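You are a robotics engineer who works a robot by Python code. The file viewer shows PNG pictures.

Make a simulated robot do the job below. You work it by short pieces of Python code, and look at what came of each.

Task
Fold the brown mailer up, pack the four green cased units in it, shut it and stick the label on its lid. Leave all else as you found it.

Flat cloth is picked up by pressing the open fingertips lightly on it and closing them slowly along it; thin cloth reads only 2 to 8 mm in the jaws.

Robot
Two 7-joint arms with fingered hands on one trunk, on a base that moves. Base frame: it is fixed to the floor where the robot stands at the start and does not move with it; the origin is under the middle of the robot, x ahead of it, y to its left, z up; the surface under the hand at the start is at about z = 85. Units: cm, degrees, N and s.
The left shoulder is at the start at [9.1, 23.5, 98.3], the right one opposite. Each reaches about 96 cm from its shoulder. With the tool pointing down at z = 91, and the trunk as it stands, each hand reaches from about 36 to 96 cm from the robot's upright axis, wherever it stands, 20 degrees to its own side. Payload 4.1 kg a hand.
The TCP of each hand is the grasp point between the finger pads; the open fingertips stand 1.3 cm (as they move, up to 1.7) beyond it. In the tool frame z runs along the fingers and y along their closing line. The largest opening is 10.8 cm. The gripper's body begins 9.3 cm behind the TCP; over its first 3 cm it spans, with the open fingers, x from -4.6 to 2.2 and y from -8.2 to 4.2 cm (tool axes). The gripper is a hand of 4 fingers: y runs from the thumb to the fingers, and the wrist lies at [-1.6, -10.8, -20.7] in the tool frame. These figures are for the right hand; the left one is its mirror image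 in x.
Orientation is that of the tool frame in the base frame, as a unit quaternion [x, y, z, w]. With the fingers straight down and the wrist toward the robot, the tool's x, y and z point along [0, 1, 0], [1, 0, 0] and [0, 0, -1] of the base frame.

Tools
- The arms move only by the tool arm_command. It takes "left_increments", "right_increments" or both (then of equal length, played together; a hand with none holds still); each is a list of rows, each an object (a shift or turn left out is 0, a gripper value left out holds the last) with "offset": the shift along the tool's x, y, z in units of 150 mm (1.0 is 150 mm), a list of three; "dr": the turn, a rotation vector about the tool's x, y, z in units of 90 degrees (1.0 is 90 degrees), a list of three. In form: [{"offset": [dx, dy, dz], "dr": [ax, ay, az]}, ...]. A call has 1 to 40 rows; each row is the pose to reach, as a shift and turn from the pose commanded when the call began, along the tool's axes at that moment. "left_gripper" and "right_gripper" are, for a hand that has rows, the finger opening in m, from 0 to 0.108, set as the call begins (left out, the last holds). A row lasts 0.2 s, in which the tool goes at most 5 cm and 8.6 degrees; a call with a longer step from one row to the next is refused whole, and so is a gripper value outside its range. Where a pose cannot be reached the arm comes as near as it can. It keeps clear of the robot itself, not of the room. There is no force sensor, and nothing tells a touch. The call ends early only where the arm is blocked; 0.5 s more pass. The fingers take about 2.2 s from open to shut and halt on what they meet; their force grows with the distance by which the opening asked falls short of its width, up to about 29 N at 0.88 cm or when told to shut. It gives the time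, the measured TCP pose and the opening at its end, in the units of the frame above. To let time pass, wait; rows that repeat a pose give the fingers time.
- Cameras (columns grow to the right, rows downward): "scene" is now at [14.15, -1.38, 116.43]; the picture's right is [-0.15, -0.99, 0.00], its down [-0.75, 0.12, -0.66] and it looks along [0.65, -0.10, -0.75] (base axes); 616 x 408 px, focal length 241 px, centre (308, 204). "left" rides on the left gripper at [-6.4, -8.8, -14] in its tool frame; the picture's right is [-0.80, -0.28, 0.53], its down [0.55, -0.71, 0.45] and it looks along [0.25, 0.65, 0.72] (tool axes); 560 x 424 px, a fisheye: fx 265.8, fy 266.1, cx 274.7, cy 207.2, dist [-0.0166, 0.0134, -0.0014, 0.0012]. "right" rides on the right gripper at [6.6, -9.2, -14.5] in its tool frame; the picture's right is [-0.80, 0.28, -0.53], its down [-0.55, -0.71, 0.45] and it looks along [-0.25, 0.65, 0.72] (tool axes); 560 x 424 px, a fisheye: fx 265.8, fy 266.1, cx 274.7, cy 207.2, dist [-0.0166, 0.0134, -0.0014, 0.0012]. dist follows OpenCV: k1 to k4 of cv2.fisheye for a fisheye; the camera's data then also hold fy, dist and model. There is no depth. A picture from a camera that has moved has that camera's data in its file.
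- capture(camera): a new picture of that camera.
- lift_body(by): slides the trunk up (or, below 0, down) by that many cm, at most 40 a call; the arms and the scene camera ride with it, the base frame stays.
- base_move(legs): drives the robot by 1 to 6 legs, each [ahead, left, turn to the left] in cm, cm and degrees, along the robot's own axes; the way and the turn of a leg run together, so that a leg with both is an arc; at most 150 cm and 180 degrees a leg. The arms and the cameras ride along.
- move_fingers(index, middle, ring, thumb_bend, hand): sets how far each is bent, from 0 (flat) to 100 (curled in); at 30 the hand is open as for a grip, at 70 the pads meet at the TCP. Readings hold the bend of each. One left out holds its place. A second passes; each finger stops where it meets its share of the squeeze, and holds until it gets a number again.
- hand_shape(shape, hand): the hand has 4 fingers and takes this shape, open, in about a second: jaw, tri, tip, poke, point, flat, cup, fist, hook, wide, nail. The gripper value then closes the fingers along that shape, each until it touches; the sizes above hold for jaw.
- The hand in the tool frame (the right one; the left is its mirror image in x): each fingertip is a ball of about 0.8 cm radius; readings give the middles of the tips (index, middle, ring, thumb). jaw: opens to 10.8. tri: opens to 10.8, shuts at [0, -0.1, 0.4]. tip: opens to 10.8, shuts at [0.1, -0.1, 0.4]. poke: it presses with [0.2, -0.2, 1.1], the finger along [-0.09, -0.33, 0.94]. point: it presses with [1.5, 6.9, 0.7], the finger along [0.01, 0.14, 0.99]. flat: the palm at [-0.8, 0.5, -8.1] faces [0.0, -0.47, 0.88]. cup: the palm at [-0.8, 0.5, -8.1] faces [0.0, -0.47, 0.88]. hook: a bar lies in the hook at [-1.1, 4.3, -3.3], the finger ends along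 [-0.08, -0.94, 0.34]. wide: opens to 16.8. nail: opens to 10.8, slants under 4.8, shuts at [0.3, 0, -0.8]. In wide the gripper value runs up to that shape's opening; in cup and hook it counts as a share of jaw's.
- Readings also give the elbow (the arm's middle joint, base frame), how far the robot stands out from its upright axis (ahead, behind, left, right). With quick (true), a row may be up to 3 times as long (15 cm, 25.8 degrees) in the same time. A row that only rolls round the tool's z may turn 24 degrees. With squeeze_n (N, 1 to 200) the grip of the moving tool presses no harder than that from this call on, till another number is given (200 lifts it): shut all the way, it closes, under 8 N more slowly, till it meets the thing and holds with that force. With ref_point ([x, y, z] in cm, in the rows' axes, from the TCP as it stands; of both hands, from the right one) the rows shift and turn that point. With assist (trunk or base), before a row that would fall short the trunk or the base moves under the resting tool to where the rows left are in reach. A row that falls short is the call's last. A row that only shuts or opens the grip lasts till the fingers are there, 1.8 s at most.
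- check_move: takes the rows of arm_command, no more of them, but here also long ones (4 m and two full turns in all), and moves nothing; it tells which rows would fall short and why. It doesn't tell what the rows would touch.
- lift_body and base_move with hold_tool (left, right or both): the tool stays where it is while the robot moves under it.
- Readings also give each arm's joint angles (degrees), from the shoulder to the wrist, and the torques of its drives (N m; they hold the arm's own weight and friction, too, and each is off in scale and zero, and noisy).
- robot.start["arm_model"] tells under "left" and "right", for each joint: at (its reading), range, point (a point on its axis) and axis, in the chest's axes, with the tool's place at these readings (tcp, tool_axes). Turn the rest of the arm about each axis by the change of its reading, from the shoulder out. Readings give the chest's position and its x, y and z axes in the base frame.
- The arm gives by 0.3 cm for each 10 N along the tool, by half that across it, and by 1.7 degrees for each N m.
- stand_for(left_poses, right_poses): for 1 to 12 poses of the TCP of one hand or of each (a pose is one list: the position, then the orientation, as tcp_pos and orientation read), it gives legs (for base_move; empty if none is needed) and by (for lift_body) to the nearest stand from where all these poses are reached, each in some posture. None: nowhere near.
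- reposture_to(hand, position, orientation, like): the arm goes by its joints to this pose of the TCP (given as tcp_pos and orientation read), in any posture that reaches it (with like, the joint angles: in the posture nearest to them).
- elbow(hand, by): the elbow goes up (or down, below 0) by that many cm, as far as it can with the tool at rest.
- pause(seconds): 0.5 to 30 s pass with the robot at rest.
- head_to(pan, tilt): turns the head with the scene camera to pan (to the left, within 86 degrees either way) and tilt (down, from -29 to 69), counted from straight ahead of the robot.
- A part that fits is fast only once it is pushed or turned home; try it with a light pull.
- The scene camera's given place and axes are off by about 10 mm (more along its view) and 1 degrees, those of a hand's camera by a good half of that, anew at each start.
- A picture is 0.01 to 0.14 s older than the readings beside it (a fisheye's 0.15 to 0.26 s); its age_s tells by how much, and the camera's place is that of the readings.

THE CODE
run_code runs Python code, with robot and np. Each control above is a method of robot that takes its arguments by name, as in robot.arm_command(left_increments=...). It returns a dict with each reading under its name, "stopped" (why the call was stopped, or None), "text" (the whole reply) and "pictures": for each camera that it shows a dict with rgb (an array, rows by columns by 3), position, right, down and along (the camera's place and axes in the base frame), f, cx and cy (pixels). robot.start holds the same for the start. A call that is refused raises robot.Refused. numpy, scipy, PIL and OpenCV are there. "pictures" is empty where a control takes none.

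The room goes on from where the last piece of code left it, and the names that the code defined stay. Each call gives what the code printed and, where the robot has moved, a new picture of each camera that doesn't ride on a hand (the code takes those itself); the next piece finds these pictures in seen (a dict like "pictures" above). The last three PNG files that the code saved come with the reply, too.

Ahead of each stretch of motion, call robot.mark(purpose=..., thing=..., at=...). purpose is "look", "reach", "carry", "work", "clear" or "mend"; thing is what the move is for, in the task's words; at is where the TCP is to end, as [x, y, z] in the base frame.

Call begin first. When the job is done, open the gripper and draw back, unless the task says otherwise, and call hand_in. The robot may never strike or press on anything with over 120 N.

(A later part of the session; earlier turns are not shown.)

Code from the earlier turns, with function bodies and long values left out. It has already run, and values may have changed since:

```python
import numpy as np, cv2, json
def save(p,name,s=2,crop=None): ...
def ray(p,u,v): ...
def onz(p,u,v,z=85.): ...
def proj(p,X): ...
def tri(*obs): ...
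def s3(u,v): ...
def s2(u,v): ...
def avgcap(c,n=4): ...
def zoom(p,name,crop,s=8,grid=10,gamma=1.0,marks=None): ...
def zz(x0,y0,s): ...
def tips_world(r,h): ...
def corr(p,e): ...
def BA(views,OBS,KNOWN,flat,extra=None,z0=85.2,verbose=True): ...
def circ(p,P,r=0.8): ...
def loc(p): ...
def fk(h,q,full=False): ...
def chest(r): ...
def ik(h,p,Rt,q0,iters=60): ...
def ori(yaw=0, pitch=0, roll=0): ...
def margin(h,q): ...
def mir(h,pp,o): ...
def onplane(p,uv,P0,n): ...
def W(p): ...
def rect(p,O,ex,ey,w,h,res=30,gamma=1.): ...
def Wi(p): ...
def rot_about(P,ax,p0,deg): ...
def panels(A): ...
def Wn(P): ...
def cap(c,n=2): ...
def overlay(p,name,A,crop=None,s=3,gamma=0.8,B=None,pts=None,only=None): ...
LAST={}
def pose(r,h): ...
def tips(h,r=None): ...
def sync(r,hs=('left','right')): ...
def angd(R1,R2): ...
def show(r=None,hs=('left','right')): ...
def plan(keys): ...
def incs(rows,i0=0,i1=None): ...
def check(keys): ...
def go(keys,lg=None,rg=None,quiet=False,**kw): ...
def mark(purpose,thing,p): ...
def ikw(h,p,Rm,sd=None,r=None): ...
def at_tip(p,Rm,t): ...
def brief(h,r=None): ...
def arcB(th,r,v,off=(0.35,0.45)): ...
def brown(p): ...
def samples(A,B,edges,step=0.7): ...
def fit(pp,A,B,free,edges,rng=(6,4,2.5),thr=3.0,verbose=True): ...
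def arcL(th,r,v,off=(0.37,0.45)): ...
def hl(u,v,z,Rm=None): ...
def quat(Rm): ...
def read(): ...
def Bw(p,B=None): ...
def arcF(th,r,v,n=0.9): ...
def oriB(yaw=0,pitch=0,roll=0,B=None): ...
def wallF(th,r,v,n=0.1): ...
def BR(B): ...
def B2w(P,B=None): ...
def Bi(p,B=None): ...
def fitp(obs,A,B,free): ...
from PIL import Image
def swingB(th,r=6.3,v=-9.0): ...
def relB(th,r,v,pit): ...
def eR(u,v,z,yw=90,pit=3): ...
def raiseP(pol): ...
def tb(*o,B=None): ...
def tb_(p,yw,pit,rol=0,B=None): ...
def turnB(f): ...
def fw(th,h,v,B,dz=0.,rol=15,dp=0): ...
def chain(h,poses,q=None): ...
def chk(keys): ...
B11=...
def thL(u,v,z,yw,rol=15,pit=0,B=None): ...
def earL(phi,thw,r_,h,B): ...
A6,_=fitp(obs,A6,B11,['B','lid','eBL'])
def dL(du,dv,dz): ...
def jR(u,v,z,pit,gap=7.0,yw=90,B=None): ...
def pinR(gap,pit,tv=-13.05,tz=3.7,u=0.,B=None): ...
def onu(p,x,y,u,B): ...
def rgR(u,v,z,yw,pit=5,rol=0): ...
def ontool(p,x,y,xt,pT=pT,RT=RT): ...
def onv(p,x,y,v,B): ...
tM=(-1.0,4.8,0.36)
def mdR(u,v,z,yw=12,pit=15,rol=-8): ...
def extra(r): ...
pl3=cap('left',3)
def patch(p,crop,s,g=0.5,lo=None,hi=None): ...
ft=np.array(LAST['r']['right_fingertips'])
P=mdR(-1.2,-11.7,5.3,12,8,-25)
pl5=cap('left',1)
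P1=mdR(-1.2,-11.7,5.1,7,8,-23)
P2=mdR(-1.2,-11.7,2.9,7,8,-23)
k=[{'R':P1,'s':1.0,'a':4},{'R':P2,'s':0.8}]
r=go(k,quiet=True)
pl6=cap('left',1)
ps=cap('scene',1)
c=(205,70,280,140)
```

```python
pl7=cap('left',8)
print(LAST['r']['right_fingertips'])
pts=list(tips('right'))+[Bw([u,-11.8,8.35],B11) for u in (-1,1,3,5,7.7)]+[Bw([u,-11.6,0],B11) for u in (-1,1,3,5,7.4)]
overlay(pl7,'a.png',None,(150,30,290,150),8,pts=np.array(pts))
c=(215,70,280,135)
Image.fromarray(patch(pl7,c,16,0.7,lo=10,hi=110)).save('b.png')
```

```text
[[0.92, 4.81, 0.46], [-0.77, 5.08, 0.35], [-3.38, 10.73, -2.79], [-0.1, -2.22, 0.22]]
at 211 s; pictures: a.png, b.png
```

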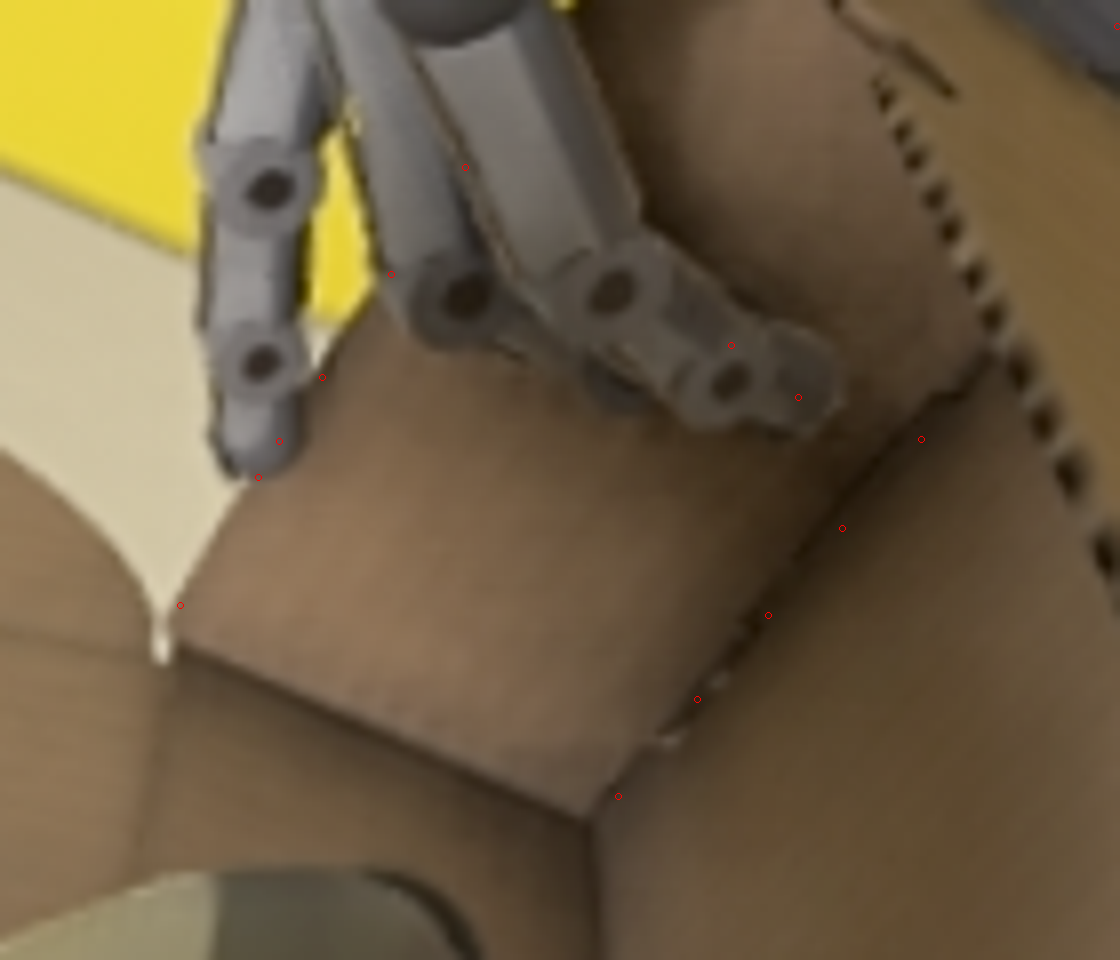

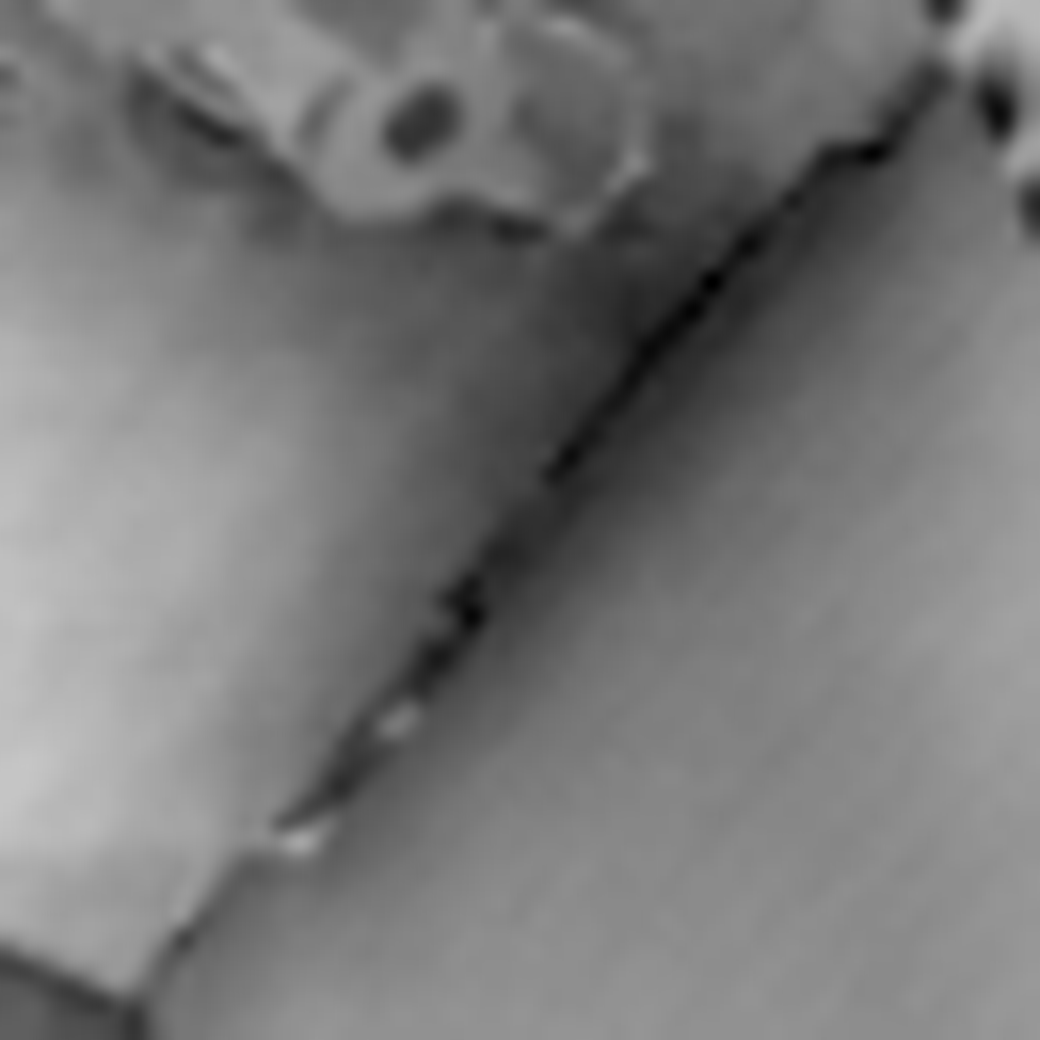

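```python
P2=mdR(-1.2,-11.7,1.6,3.5,8,-23)
k=[{'R':P2,'s':0.7}]
print(chk(k))
r=go(k,quiet=True);brief('right');print(Bi(tips('right'),B11).round(2),r['right_bend'],r['right_fingertips'],extra(r))
pl8=cap('left',6)
overlay(pl8,'a.png',None,(150,30,290,150),7)
c=(215,70,280,135)
Image.fromarray(np.hstack([patch(p,c,12,0.7,lo=10,hi=110) for p in (pl7,pl8)])).save('b.png')
```

```text
OK
right err [-0.02  0.51  0.59] ang 2.49 idx [ -5.46 -12.93  87.01] th [-12.04 -15.57  86.49] ft [0.92, 4.81, 0.46] [-0.1, -2.22, 0.22] tq [14.42, 11.05, 7.91, -1.48, -0.18, -2.82, 0.52]
[[ -1.15  -9.3    1.46]
 [ -1.12 -11.06   2.27]
 [  3.99 -11.29   6.65]
 [ -8.07 -10.81   0.94]] [40.0, 40.0, 1.0, 57.0] [[0.92, 4.81, 0.46], [-1.01, 4.8, 0.42], [-3.09, 10.51, -2.49], [-0.1, -2.22, 0.22]] []
at 212 s; pictures: scene, a.png, b.png
```

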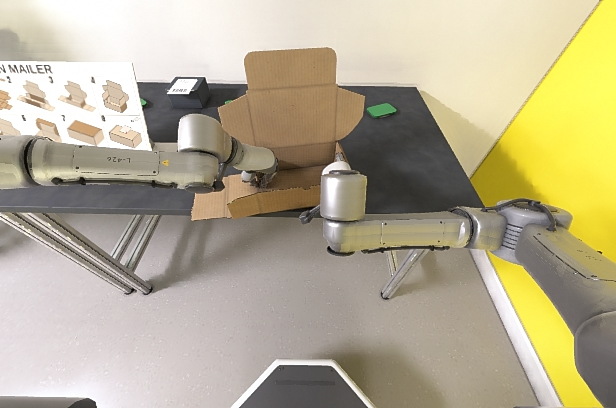

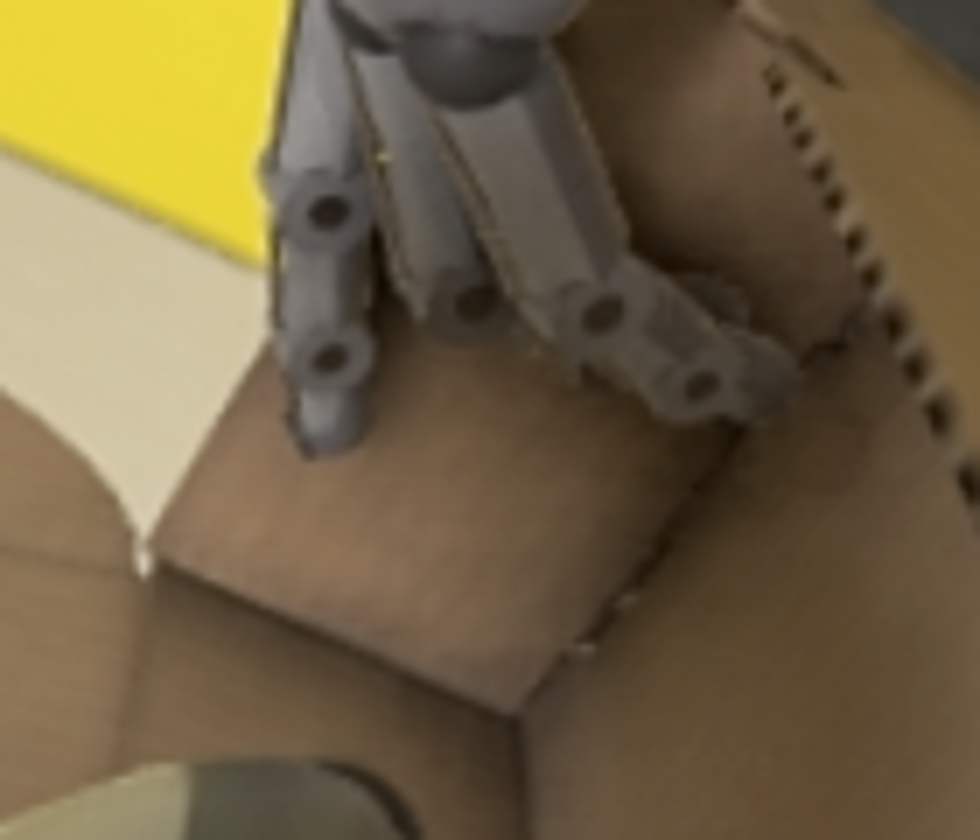

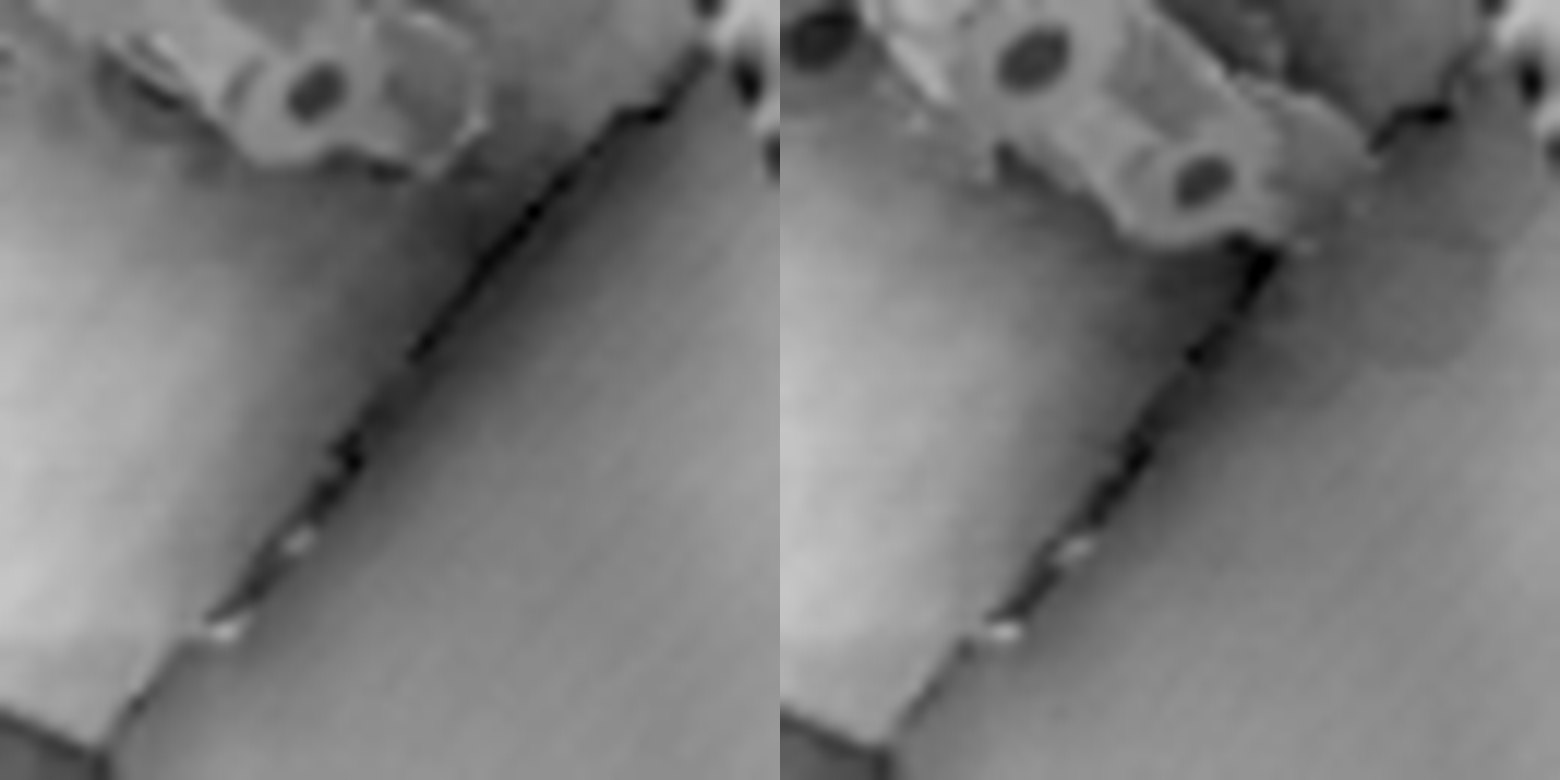

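```python
P2=mdR(-1.2,-10.0,2.2,6,8,-23)
k=[{'R':P2,'s':0.6}]
print(chk(k))
r=go(k,quiet=True);brief('right');print(Bi(tips('right'),B11).round(2),r['right_bend'],r['right_fingertips'],extra(r))
pl9=cap('left',6)
overlay(pl9,'a.png',None,(150,30,290,150),7)
c=(215,70,280,135)
Image.fromarray(np.hstack([patch(p,c,12,0.7,lo=10,hi=110) for p in (pl7,pl9)])).save('b.png')
```

```text
OK
right err [-0.03  0.    0.22] ang 0.39 idx [ -5.77 -11.92  87.15] th [-12.32 -14.64  86.76] ft [0.92, 4.81, 0.46] [-0.1, -2.22, 0.22] tq [17.69, 4.28, 8.9, 2.38, -1.32, -0.42, -0.01]
[[ -1.28  -8.26   1.6 ]
 [ -1.22 -10.02   2.39]
 [  4.07 -10.     6.96]
 [ -8.2   -9.84   1.21]] [40.0, 40.0, 0.0, 58.0] [[0.92, 4.81, 0.46], [-1.01, 4.8, 0.42], [-3.0, 10.66, -2.83], [-0.1, -2.22, 0.22]] []
at 213 s; pictures: scene, a.png, b.png
```

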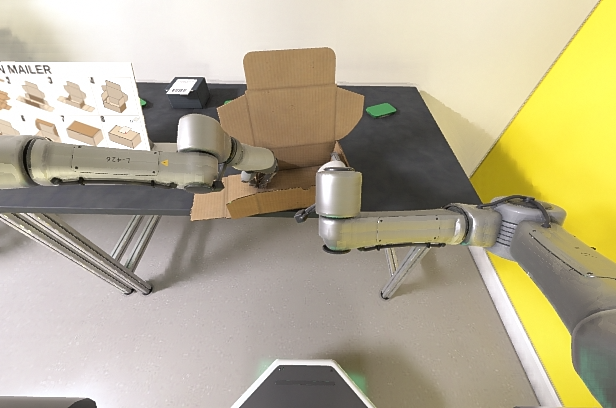

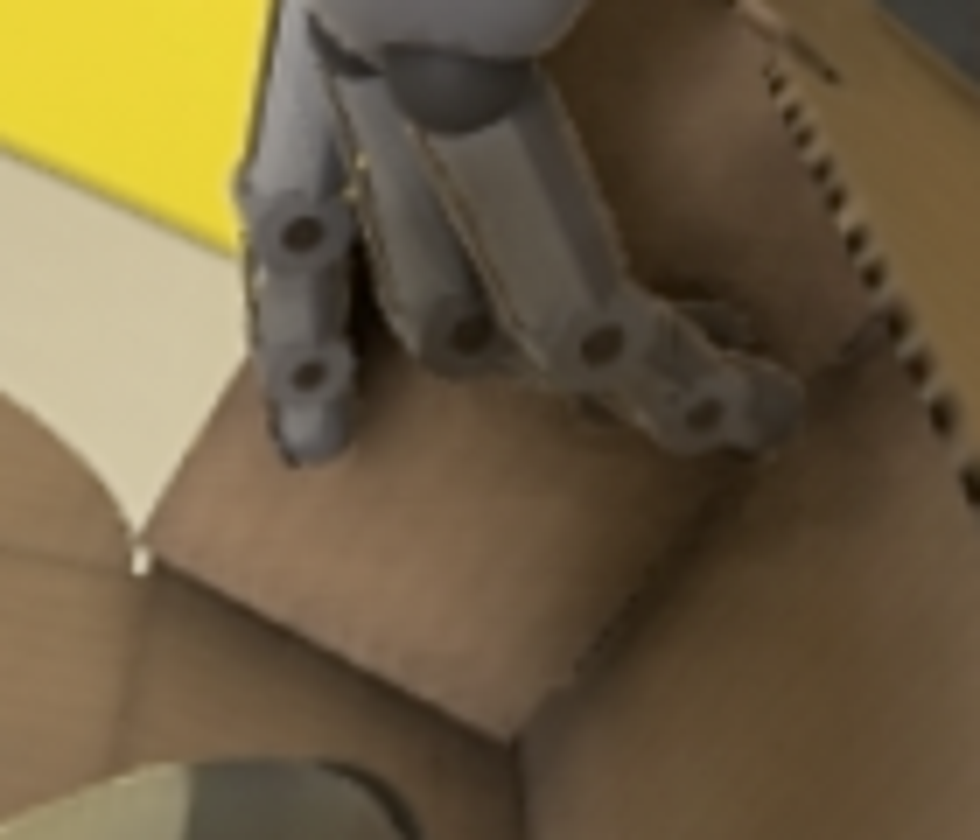

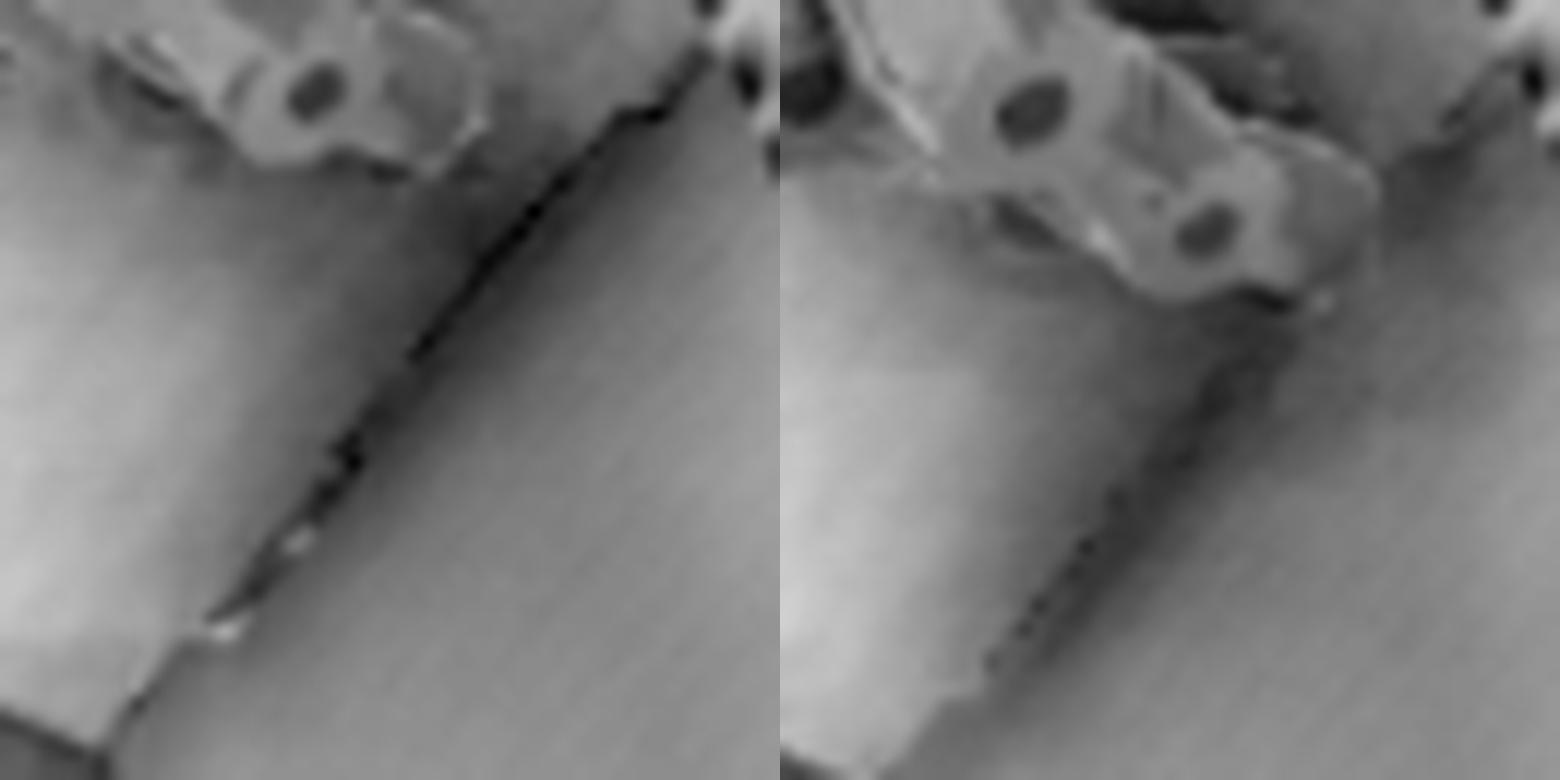

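```python
from scipy import ndimage as ndi
def prof(p,P0,dirv,offs):
    # mean grey along the 3D lines P0+off*dirv (blank frame)
    g=p['rgb'].astype(float).mean(2);out=[]
    for o in offs:
        uv=proj(p,Wn(Bw(P0+o*np.array(dirv),B11)))
        out.append(ndi.map_coordinates(g,[uv[:,1],uv[:,0]],order=3).mean())
    return np.array(out)
offs=np.arange(-0.9,0.91,0.02)
ridge=np.linspace([5.8,-11.7,8.35],[7.0,-11.7,8.35],20)
lidc=np.linspace([7.9,-10.3,8.1],[7.9,-6,8.1],40)
footb=np.linspace([6.1,-11.6,0],[7.0,-11.6,0],20)
basec=np.linspace([7.9,-10.8,0],[7.9,-6,0],40)
for n in ['pl0','pl2','pl3','pl4','pl5','pl6','pl7','pl8','pl9']:
    p=globals()[n]
    a=prof(p,ridge,[0,0,1],offs);d=np.gradient(a);i=d.argmax()
    b=prof(p,lidc,[0,0,1],offs);j=(b-ndi.uniform_filter1d(b,31)).argmin()
    c_=prof(p,footb,[0,0,1],offs);k_=np.gradient(c_).argmax()
    e=prof(p,basec,[0,0,1],offs);m=(e-ndi.uniform_filter1d(e,31)).argmin()
    print(n,'ridge %.2f lidcrease %.2f foot %.2f basecrease %.2f'%(8.35+offs[i],8.1+offs[j],offs[k_],offs[m]))
import matplotlib
matplotlib.use('Agg');import matplotlib.pyplot as plt
fig,ax=plt.subplots(1,3,figsize=(15,5))
for n in ['pl0','pl3','pl5','pl7','pl8']:
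    p=globals()[n]
    for a_,(u0,u1) in zip(ax,[(6.1,7.0),(3.2,5.2),(1.0,2.3)]):
        a_.plot(offs,prof(p,np.linspace([u0,-11.6,0],[u1,-11.6,0],30),[0,0,1],offs),label=n);a_.grid(True);a_.legend()
plt.savefig('a.png')
```

```text
pl0 ridge 8.67 lidcrease 7.92 foot 0.34 basecrease -0.20
pl2 ridge 8.55 lidcrease 8.04 foot -0.10 basecrease 0.00
pl3 ridge 8.45 lidcrease 8.06 foot 0.26 basecrease 0.08
pl4 ridge 8.65 lidcrease 8.04 foot -0.30 basecrease 0.08
pl5 ridge 8.57 lidcrease 8.08 foot 0.16 basecrease 0.14
pl6 ridge 8.51 lidcrease 8.16 foot 0.30 basecrease 0.24
pl7 ridge 8.51 lidcrease 8.14 foot 0.28 basecrease 0.24
pl8 ridge 8.51 lidcrease 8.12 foot 0.30 basecrease 0.24
pl9 ridge 8.63 lidcrease 8.10 foot -0.14 basecrease 0.18
Traceback (most recent call last):
  File "code125", line 21, in <module>
    import matplotlib
ModuleNotFoundError: No module named 'matplotlib'
at 213 s; pictures: none, as the robot has not moved
```

```python
def unwarp(p,us,zs,v=-11.6,s=1):
    g=p['rgb'].astype(float).mean(2)
    U,Z=np.meshgrid(us,zs);P=np.stack([U.ravel(),np.full(U.size,v),Z.ravel()],1)
    uv=proj(p,Wn(Bw(P,B11)))
    return ndi.map_coordinates(g,[uv[:,1],uv[:,0]],order=3).reshape(U.shape)
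us=np.arange(8.6,-3.6,-0.01);zs=np.arange(1.0,-0.9,-0.01)
rows_=[]
for n in ['pl0','pl3','pl5','pl7','pl8','pl9']:
    a=unwarp(globals()[n],us,zs);a=np.clip((a-15)/(95-15),0,1)**0.7*255
    a[100,::10]=255;a[-2:]=255
    for u in range(-3,9): a[:8,int((8.6-u)*100)]=255
    rows_.append(a)
Image.fromarray(np.vstack(rows_).astype(np.uint8)).save('a.png')
```

```text
at 213 s; pictures: a.png
```

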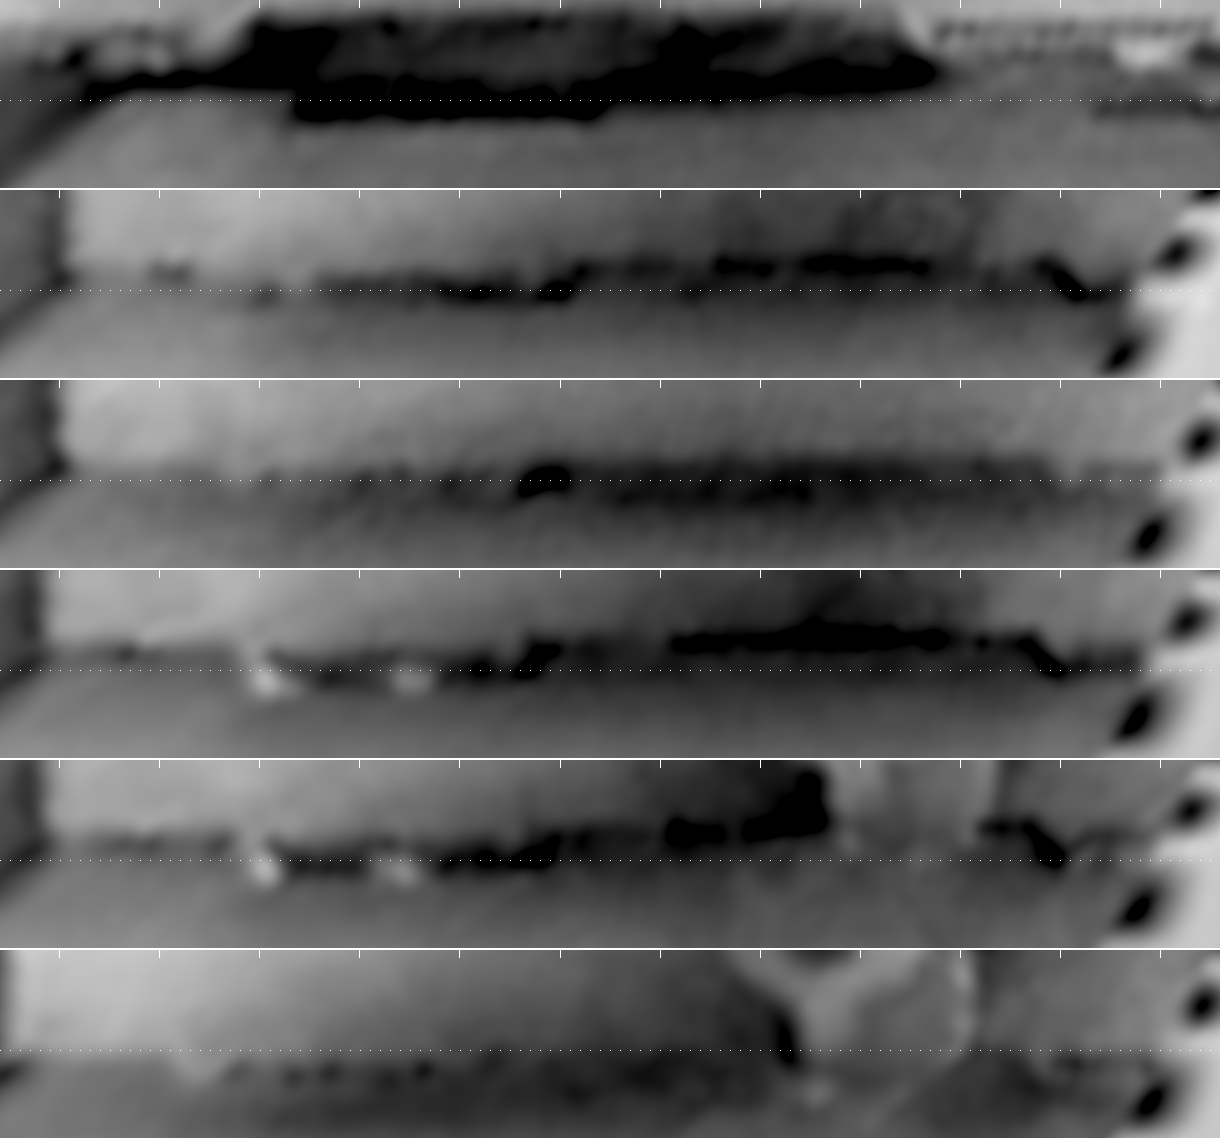

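```python
B12=dict(B11);B12['yaw']=B11['yaw']+1.7
d=Bw([1.4,11.7,0],B11)-Bw([1.4,11.7,0],B12);B12['u']+=d[0];B12['v']+=d[1]-0.35
overlay(pl7,'a.png',A6,(140,0,480,360),3.5,B=B12)
pr=cap('right',4);ps=cap('scene',4)
overlay(pr,'b.png',A6,(0,0,420,400),3,B=B12)
```

```text
at 213 s; pictures: a.png, b.png
```

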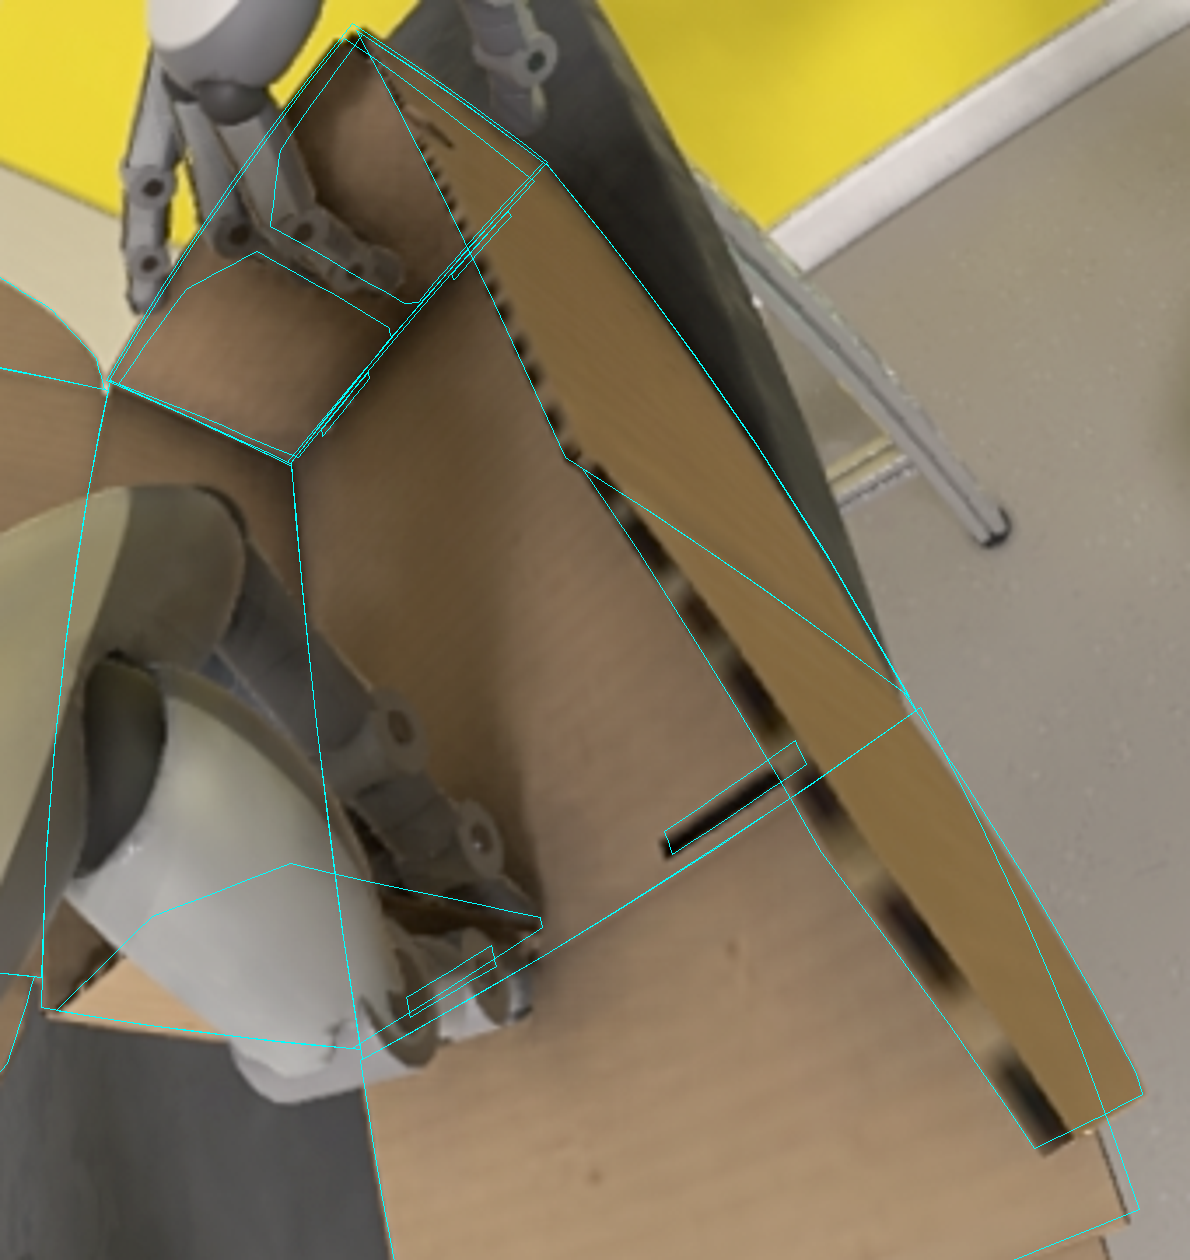

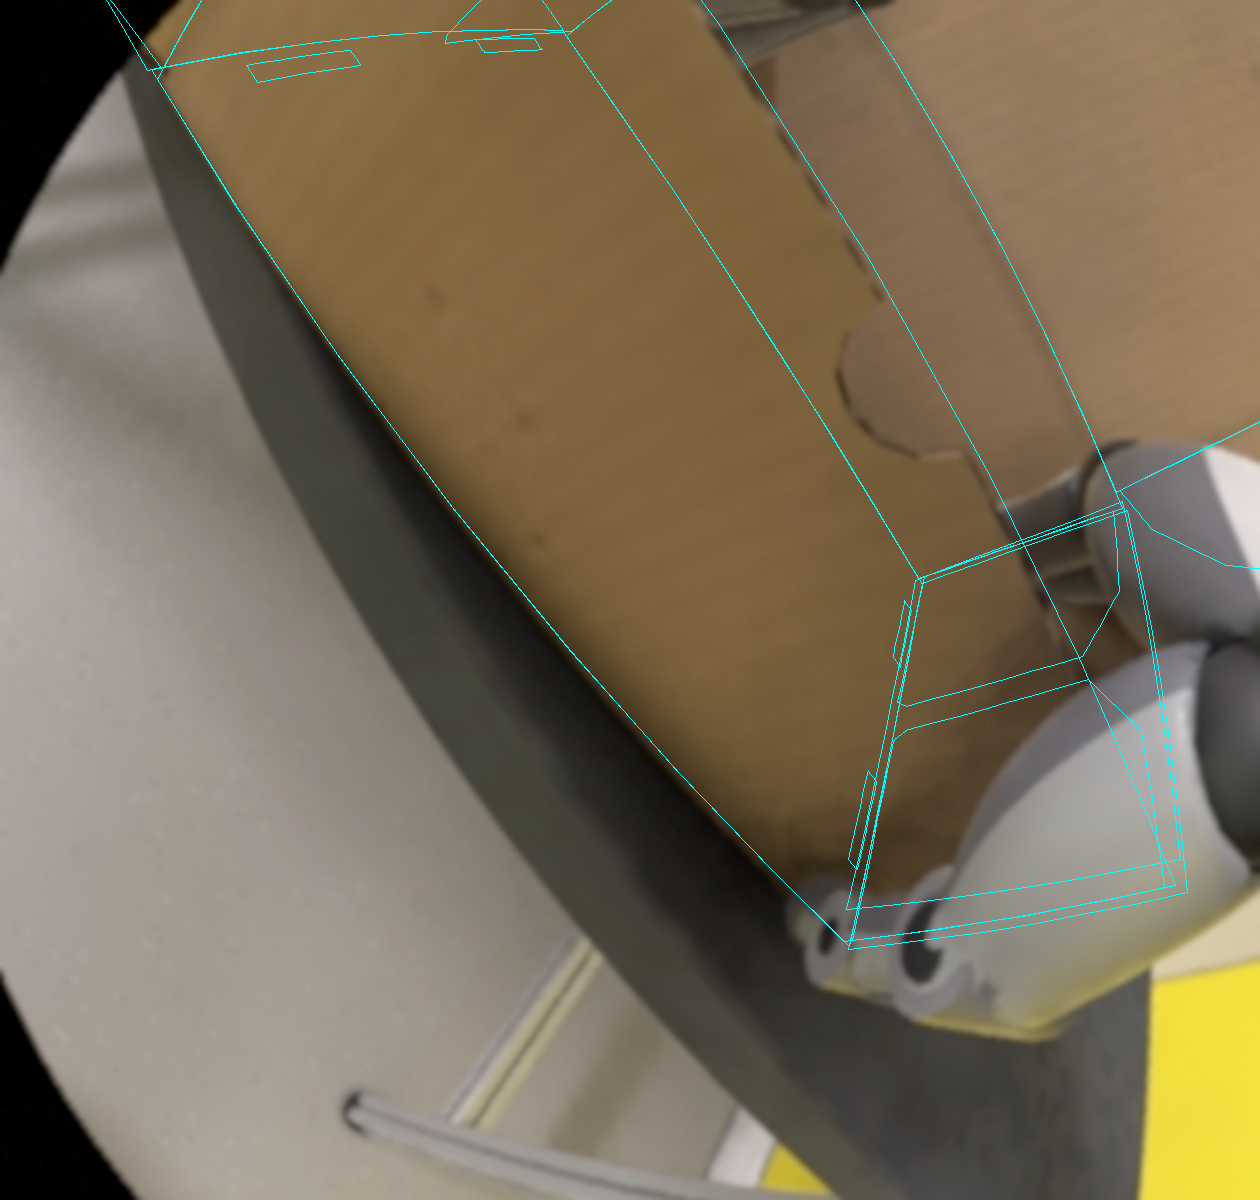

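```python
def meas(p,n=''):
    a=prof(p,ridge+[0.6,0,0],[0,0,1],offs);i=np.gradient(a).argmax()
    b=prof(p,lidc,[0,0,1],offs);j=(b-ndi.uniform_filter1d(b,31)).argmin()
    c_=prof(p,footb+[0.5,0,0],[0,0,1],offs);k_=np.gradient(c_).argmax()
    e=prof(p,basec,[0,0,1],offs);m=(e-ndi.uniform_filter1d(e,31)).argmin()
    print(n,'ridge %.2f lidcrease %.2f foot %.2f basecrease %.2f'%(8.35+offs[i],8.1+offs[j],offs[k_],offs[m]))
def strips(pp,name='b.png'):
    rows_=[]
    for p in pp:
        a=unwarp(p,us,zs);a=np.clip((a-15)/(95-15),0,1)**0.7*255
        a[100,::10]=255;a[-2:]=255;rows_.append(a)
    Image.fromarray(np.vstack(rows_).astype(np.uint8)).save(name)
tR0=np.array([-3.25,10.66,-2.8])
def r0(u,v,z,yw,pit,rol): return at_tip(Bw([u,v,z],B11),oriB(yw,pit,rol,B11),tR0)
ft=np.array(LAST['r']['right_fingertips']);ft[2]=tR0
k=[{'R':r0(3.75,-10.3,10.0,6,12,-20),'s':1.5,'a':5},{'R':r0(3.7,-12.35,9.9,6,15,-16),'s':1.0,'a':4},{'R':r0(3.7,-12.35,8.5,6,15,-16),'s':0.7}]
for q in k: print(Bi(q['R'][0]+ft@q['R'][1].T,B11).round(2).tolist())
print(chk(k))
```

```text
[[-1.31, -8.01, 4.39], [-1.27, -9.82, 5.07], [3.75, -10.3, 10.0], [-8.17, -9.62, 3.49]]
[[-1.14, -9.73, 4.25], [-1.11, -11.58, 4.8], [3.7, -12.35, 9.9], [-7.93, -11.36, 2.92]]
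[[-1.14, -9.73, 2.85], [-1.11, -11.58, 3.4], [3.7, -12.35, 8.5], [-7.93, -11.36, 1.52]]
OK
at 213 s; pictures: scene
```

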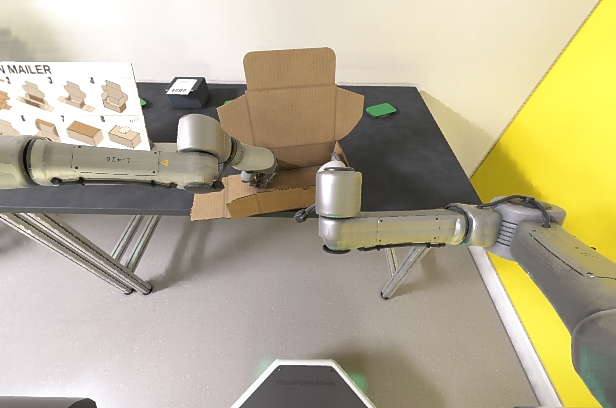

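```python
k=[{'R':r0(3.75,-10.3,10.0,5,12,-20),'s':1.5,'a':5},{'R':r0(3.55,-12.35,9.9,3,15,-16),'s':1.0,'a':4},{'R':r0(3.55,-12.35,8.5,3,15,-16),'s':0.7}]
mark('work','brown mailer: right inner wall',k[-1]['R'][0])
r=go(k,quiet=True);brief('right');print(Bi(tips('right'),B11).round(2),r['right_bend'],r['right_fingertips'],extra(r))
pa=cap('left',6)
overlay(pa,'a.png',None,(150,30,290,150),6)
for n in ('pl5','pl7','pa'): meas(globals()[n],n)
strips([pl5,pl7,pa])
```

```text
right err [-0.14  0.18  0.12] ang 0.97 idx [ -5.57 -12.94  88.6 ] th [-12.11 -15.32  87.16] ft [0.92, 4.81, 0.46] [-0.1, -2.22, 0.22] tq [15.24, 6.35, 7.28, 1.62, -0.62, -0.5, -0.08]
[[ -1.26  -9.29   3.05]
 [ -1.2  -11.07   3.55]
 [  3.42 -12.44   8.76]
 [ -8.11 -10.56   1.61]] [40.0, 40.0, 0.0, 57.0] [[0.92, 4.81, 0.46], [-0.92, 4.92, 0.48], [-3.5, 10.72, -2.69], [-0.1, -2.22, 0.22]] []
pl5 ridge 8.55 lidcrease 8.08 foot 0.18 basecrease 0.14
pl7 ridge 8.51 lidcrease 8.14 foot 0.26 basecrease 0.24
pa ridge 8.57 lidcrease 8.12 foot 0.26 basecrease 0.18
at 215 s; pictures: scene, a.png, b.png
```

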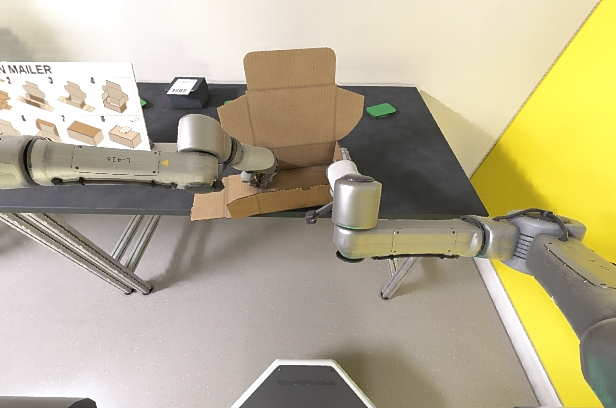

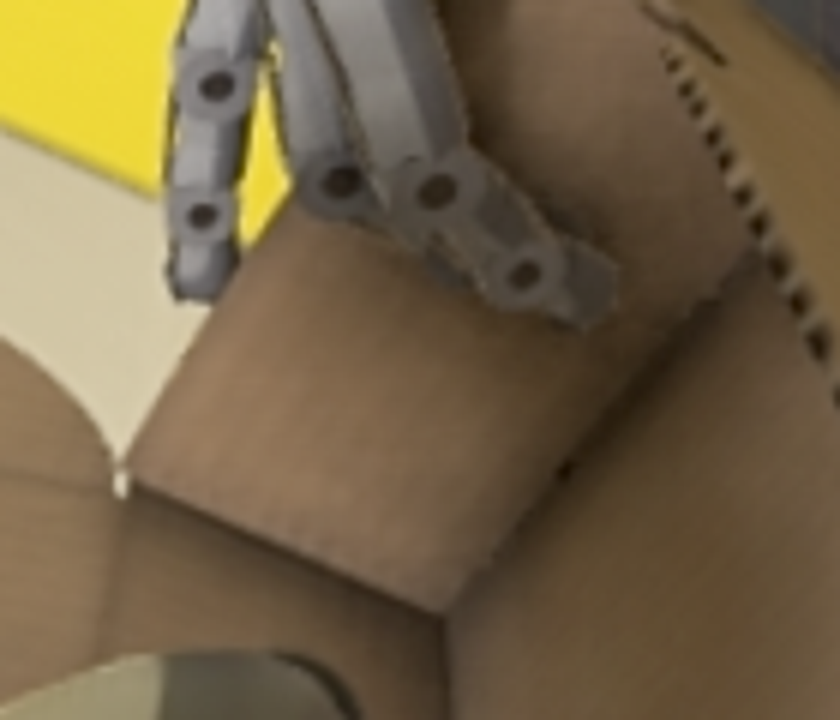

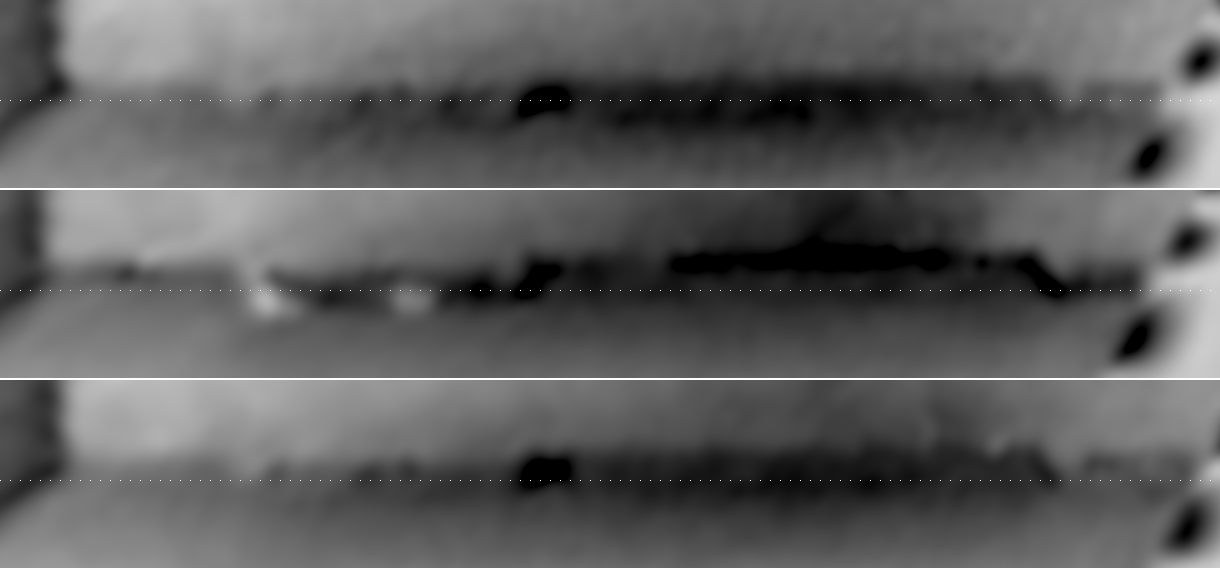

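```python
k=[{'R':r0(3.55,-12.25,6.4,4,10,-18),'s':0.6}]
print(Bi(k[0]['R'][0]+ft@k[0]['R'][1].T,B11).round(2).tolist(),chk(k))
r=go(k,quiet=True);brief('right');print(Bi(tips('right'),B11).round(2),r['right_bend'],r['right_fingertips'],extra(r))
pb=cap('left',6)
overlay(pb,'a.png',None,(150,30,290,150),6)
for n in ('pl7','pa','pb'): meas(globals()[n],n)
strips([pl7,pa,pb])
```

```text
[[-1.64, -9.65, 1.06], [-1.64, -11.47, 1.68], [3.55, -12.25, 6.4], [-8.58, -11.03, 0.38]] OK
right err [0.05 0.19 0.8 ] ang 3.34 idx [ -5.83 -13.22  87.69] th [-12.42 -15.66  86.61] ft [0.92, 4.81, 0.46] [-0.1, -2.22, 0.22] tq [9.75, 4.05, 2.58, 0.32, 2.96, 0.04, -0.53]
[[ -1.57  -9.52   2.14]
 [ -1.37 -11.24   2.77]
 [  3.56 -12.36   8.53]
 [ -8.47 -10.83   1.06]] [40.0, 39.0, 0.0, 58.0] [[0.92, 4.81, 0.46], [-0.9, 5.05, 0.43], [-3.64, 11.09, -3.4], [-0.1, -2.22, 0.22]] []
pl7 ridge 8.51 lidcrease 8.14 foot 0.26 basecrease 0.24
pa ridge 8.57 lidcrease 8.12 foot 0.26 basecrease 0.18
pb ridge 8.47 lidcrease 8.12 foot 0.36 basecrease 0.20
at 216 s; pictures: scene, a.png, b.png
```

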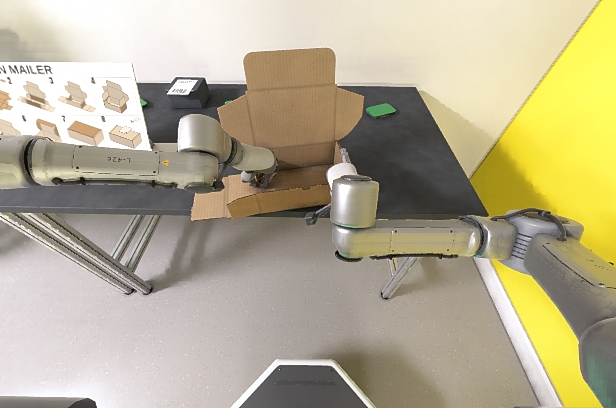

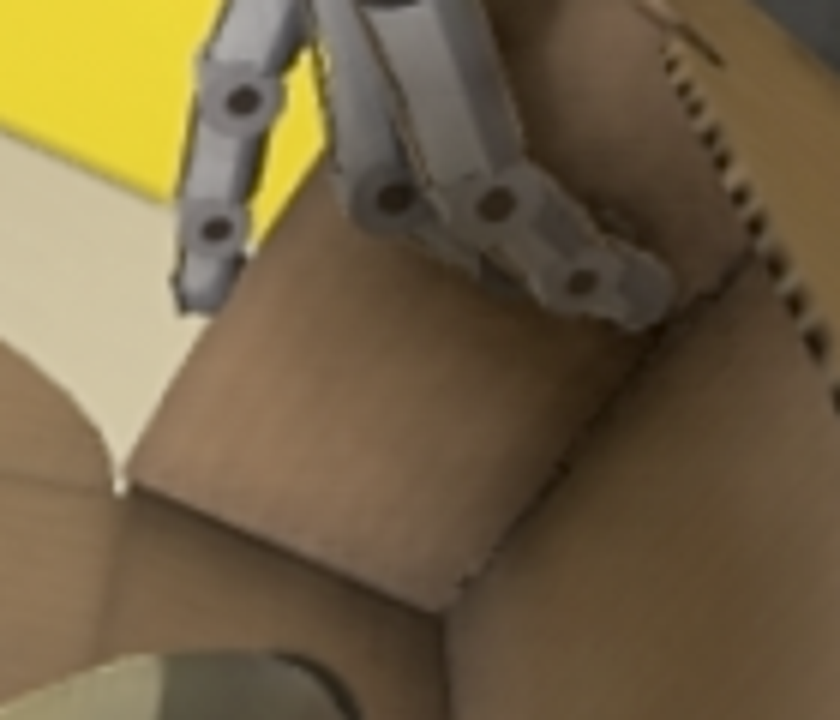

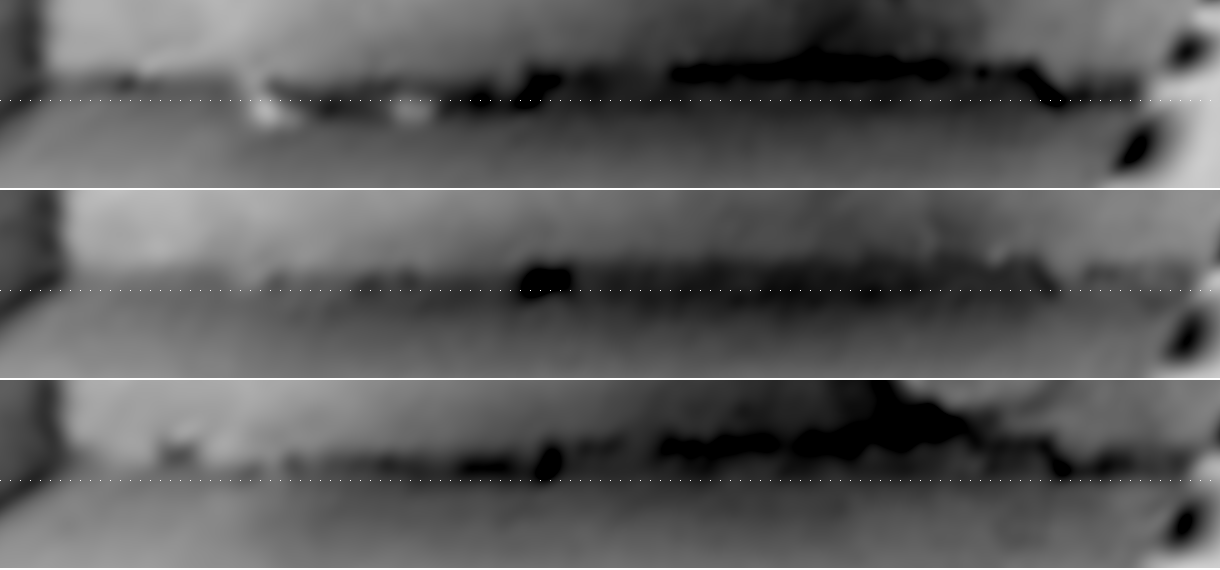

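```python
k=[{'R':r0(4.3,-12.3,3.6,4,0,-17),'s':0.6,'a':3}]
print(Bi(k[0]['R'][0]+ft@k[0]['R'][1].T,B11).round(2).tolist(),chk(k));chain('right',[k[0]['R']])
if chk(k)=='OK':
    r=go(k,quiet=True);brief('right');print(Bi(tips('right'),B11).round(2),r['right_bend'],r['right_fingertips'],extra(r))
    pc=cap('left',6)
    overlay(pc,'a.png',None,(150,30,290,150),6)
    for n in ('pa','pb','pc'): meas(globals()[n],n)
    strips([pl7,pb,pc])
```

```text
[[-1.75, -9.68, -0.74], [-1.63, -11.51, -0.13], [4.3, -12.3, 3.6], [-8.7, -11.07, -0.21]] OK
r [-10.5 -15.3  85.5] [ 66.  43. -88. 126.  27. -92.  83.] 0.0 0.0 elb [-25. -47. 110.] wr [-19. -14. 102.] d 45.7
right err [0.03 0.2  1.35] ang 6.01 idx [ -5.87 -13.3   86.66] th [-12.56 -15.68  86.46] ft [0.92, 4.81, 0.46] [-0.1, -2.22, 0.22] tq [8.78, 3.25, 1.92, -1.79, 3.77, 0.74, -1.0]
[[ -1.61  -9.6    1.11]
 [ -1.44 -11.16   1.7 ]
 [  5.01 -12.45   8.7 ]
 [ -8.61 -10.83   0.91]] [40.0, 39.0, 0.0, 58.0] [[0.92, 4.81, 0.46], [-0.74, 4.97, 0.36], [-4.08, 12.04, -5.23], [-0.1, -2.22, 0.22]] []
pa ridge 8.57 lidcrease 8.12 foot 0.26 basecrease 0.18
pb ridge 8.47 lidcrease 8.12 foot 0.36 basecrease 0.20
pc ridge 8.53 lidcrease 8.26 foot 0.36 basecrease 0.40
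at 218 s; pictures: scene, a.png, b.png
```

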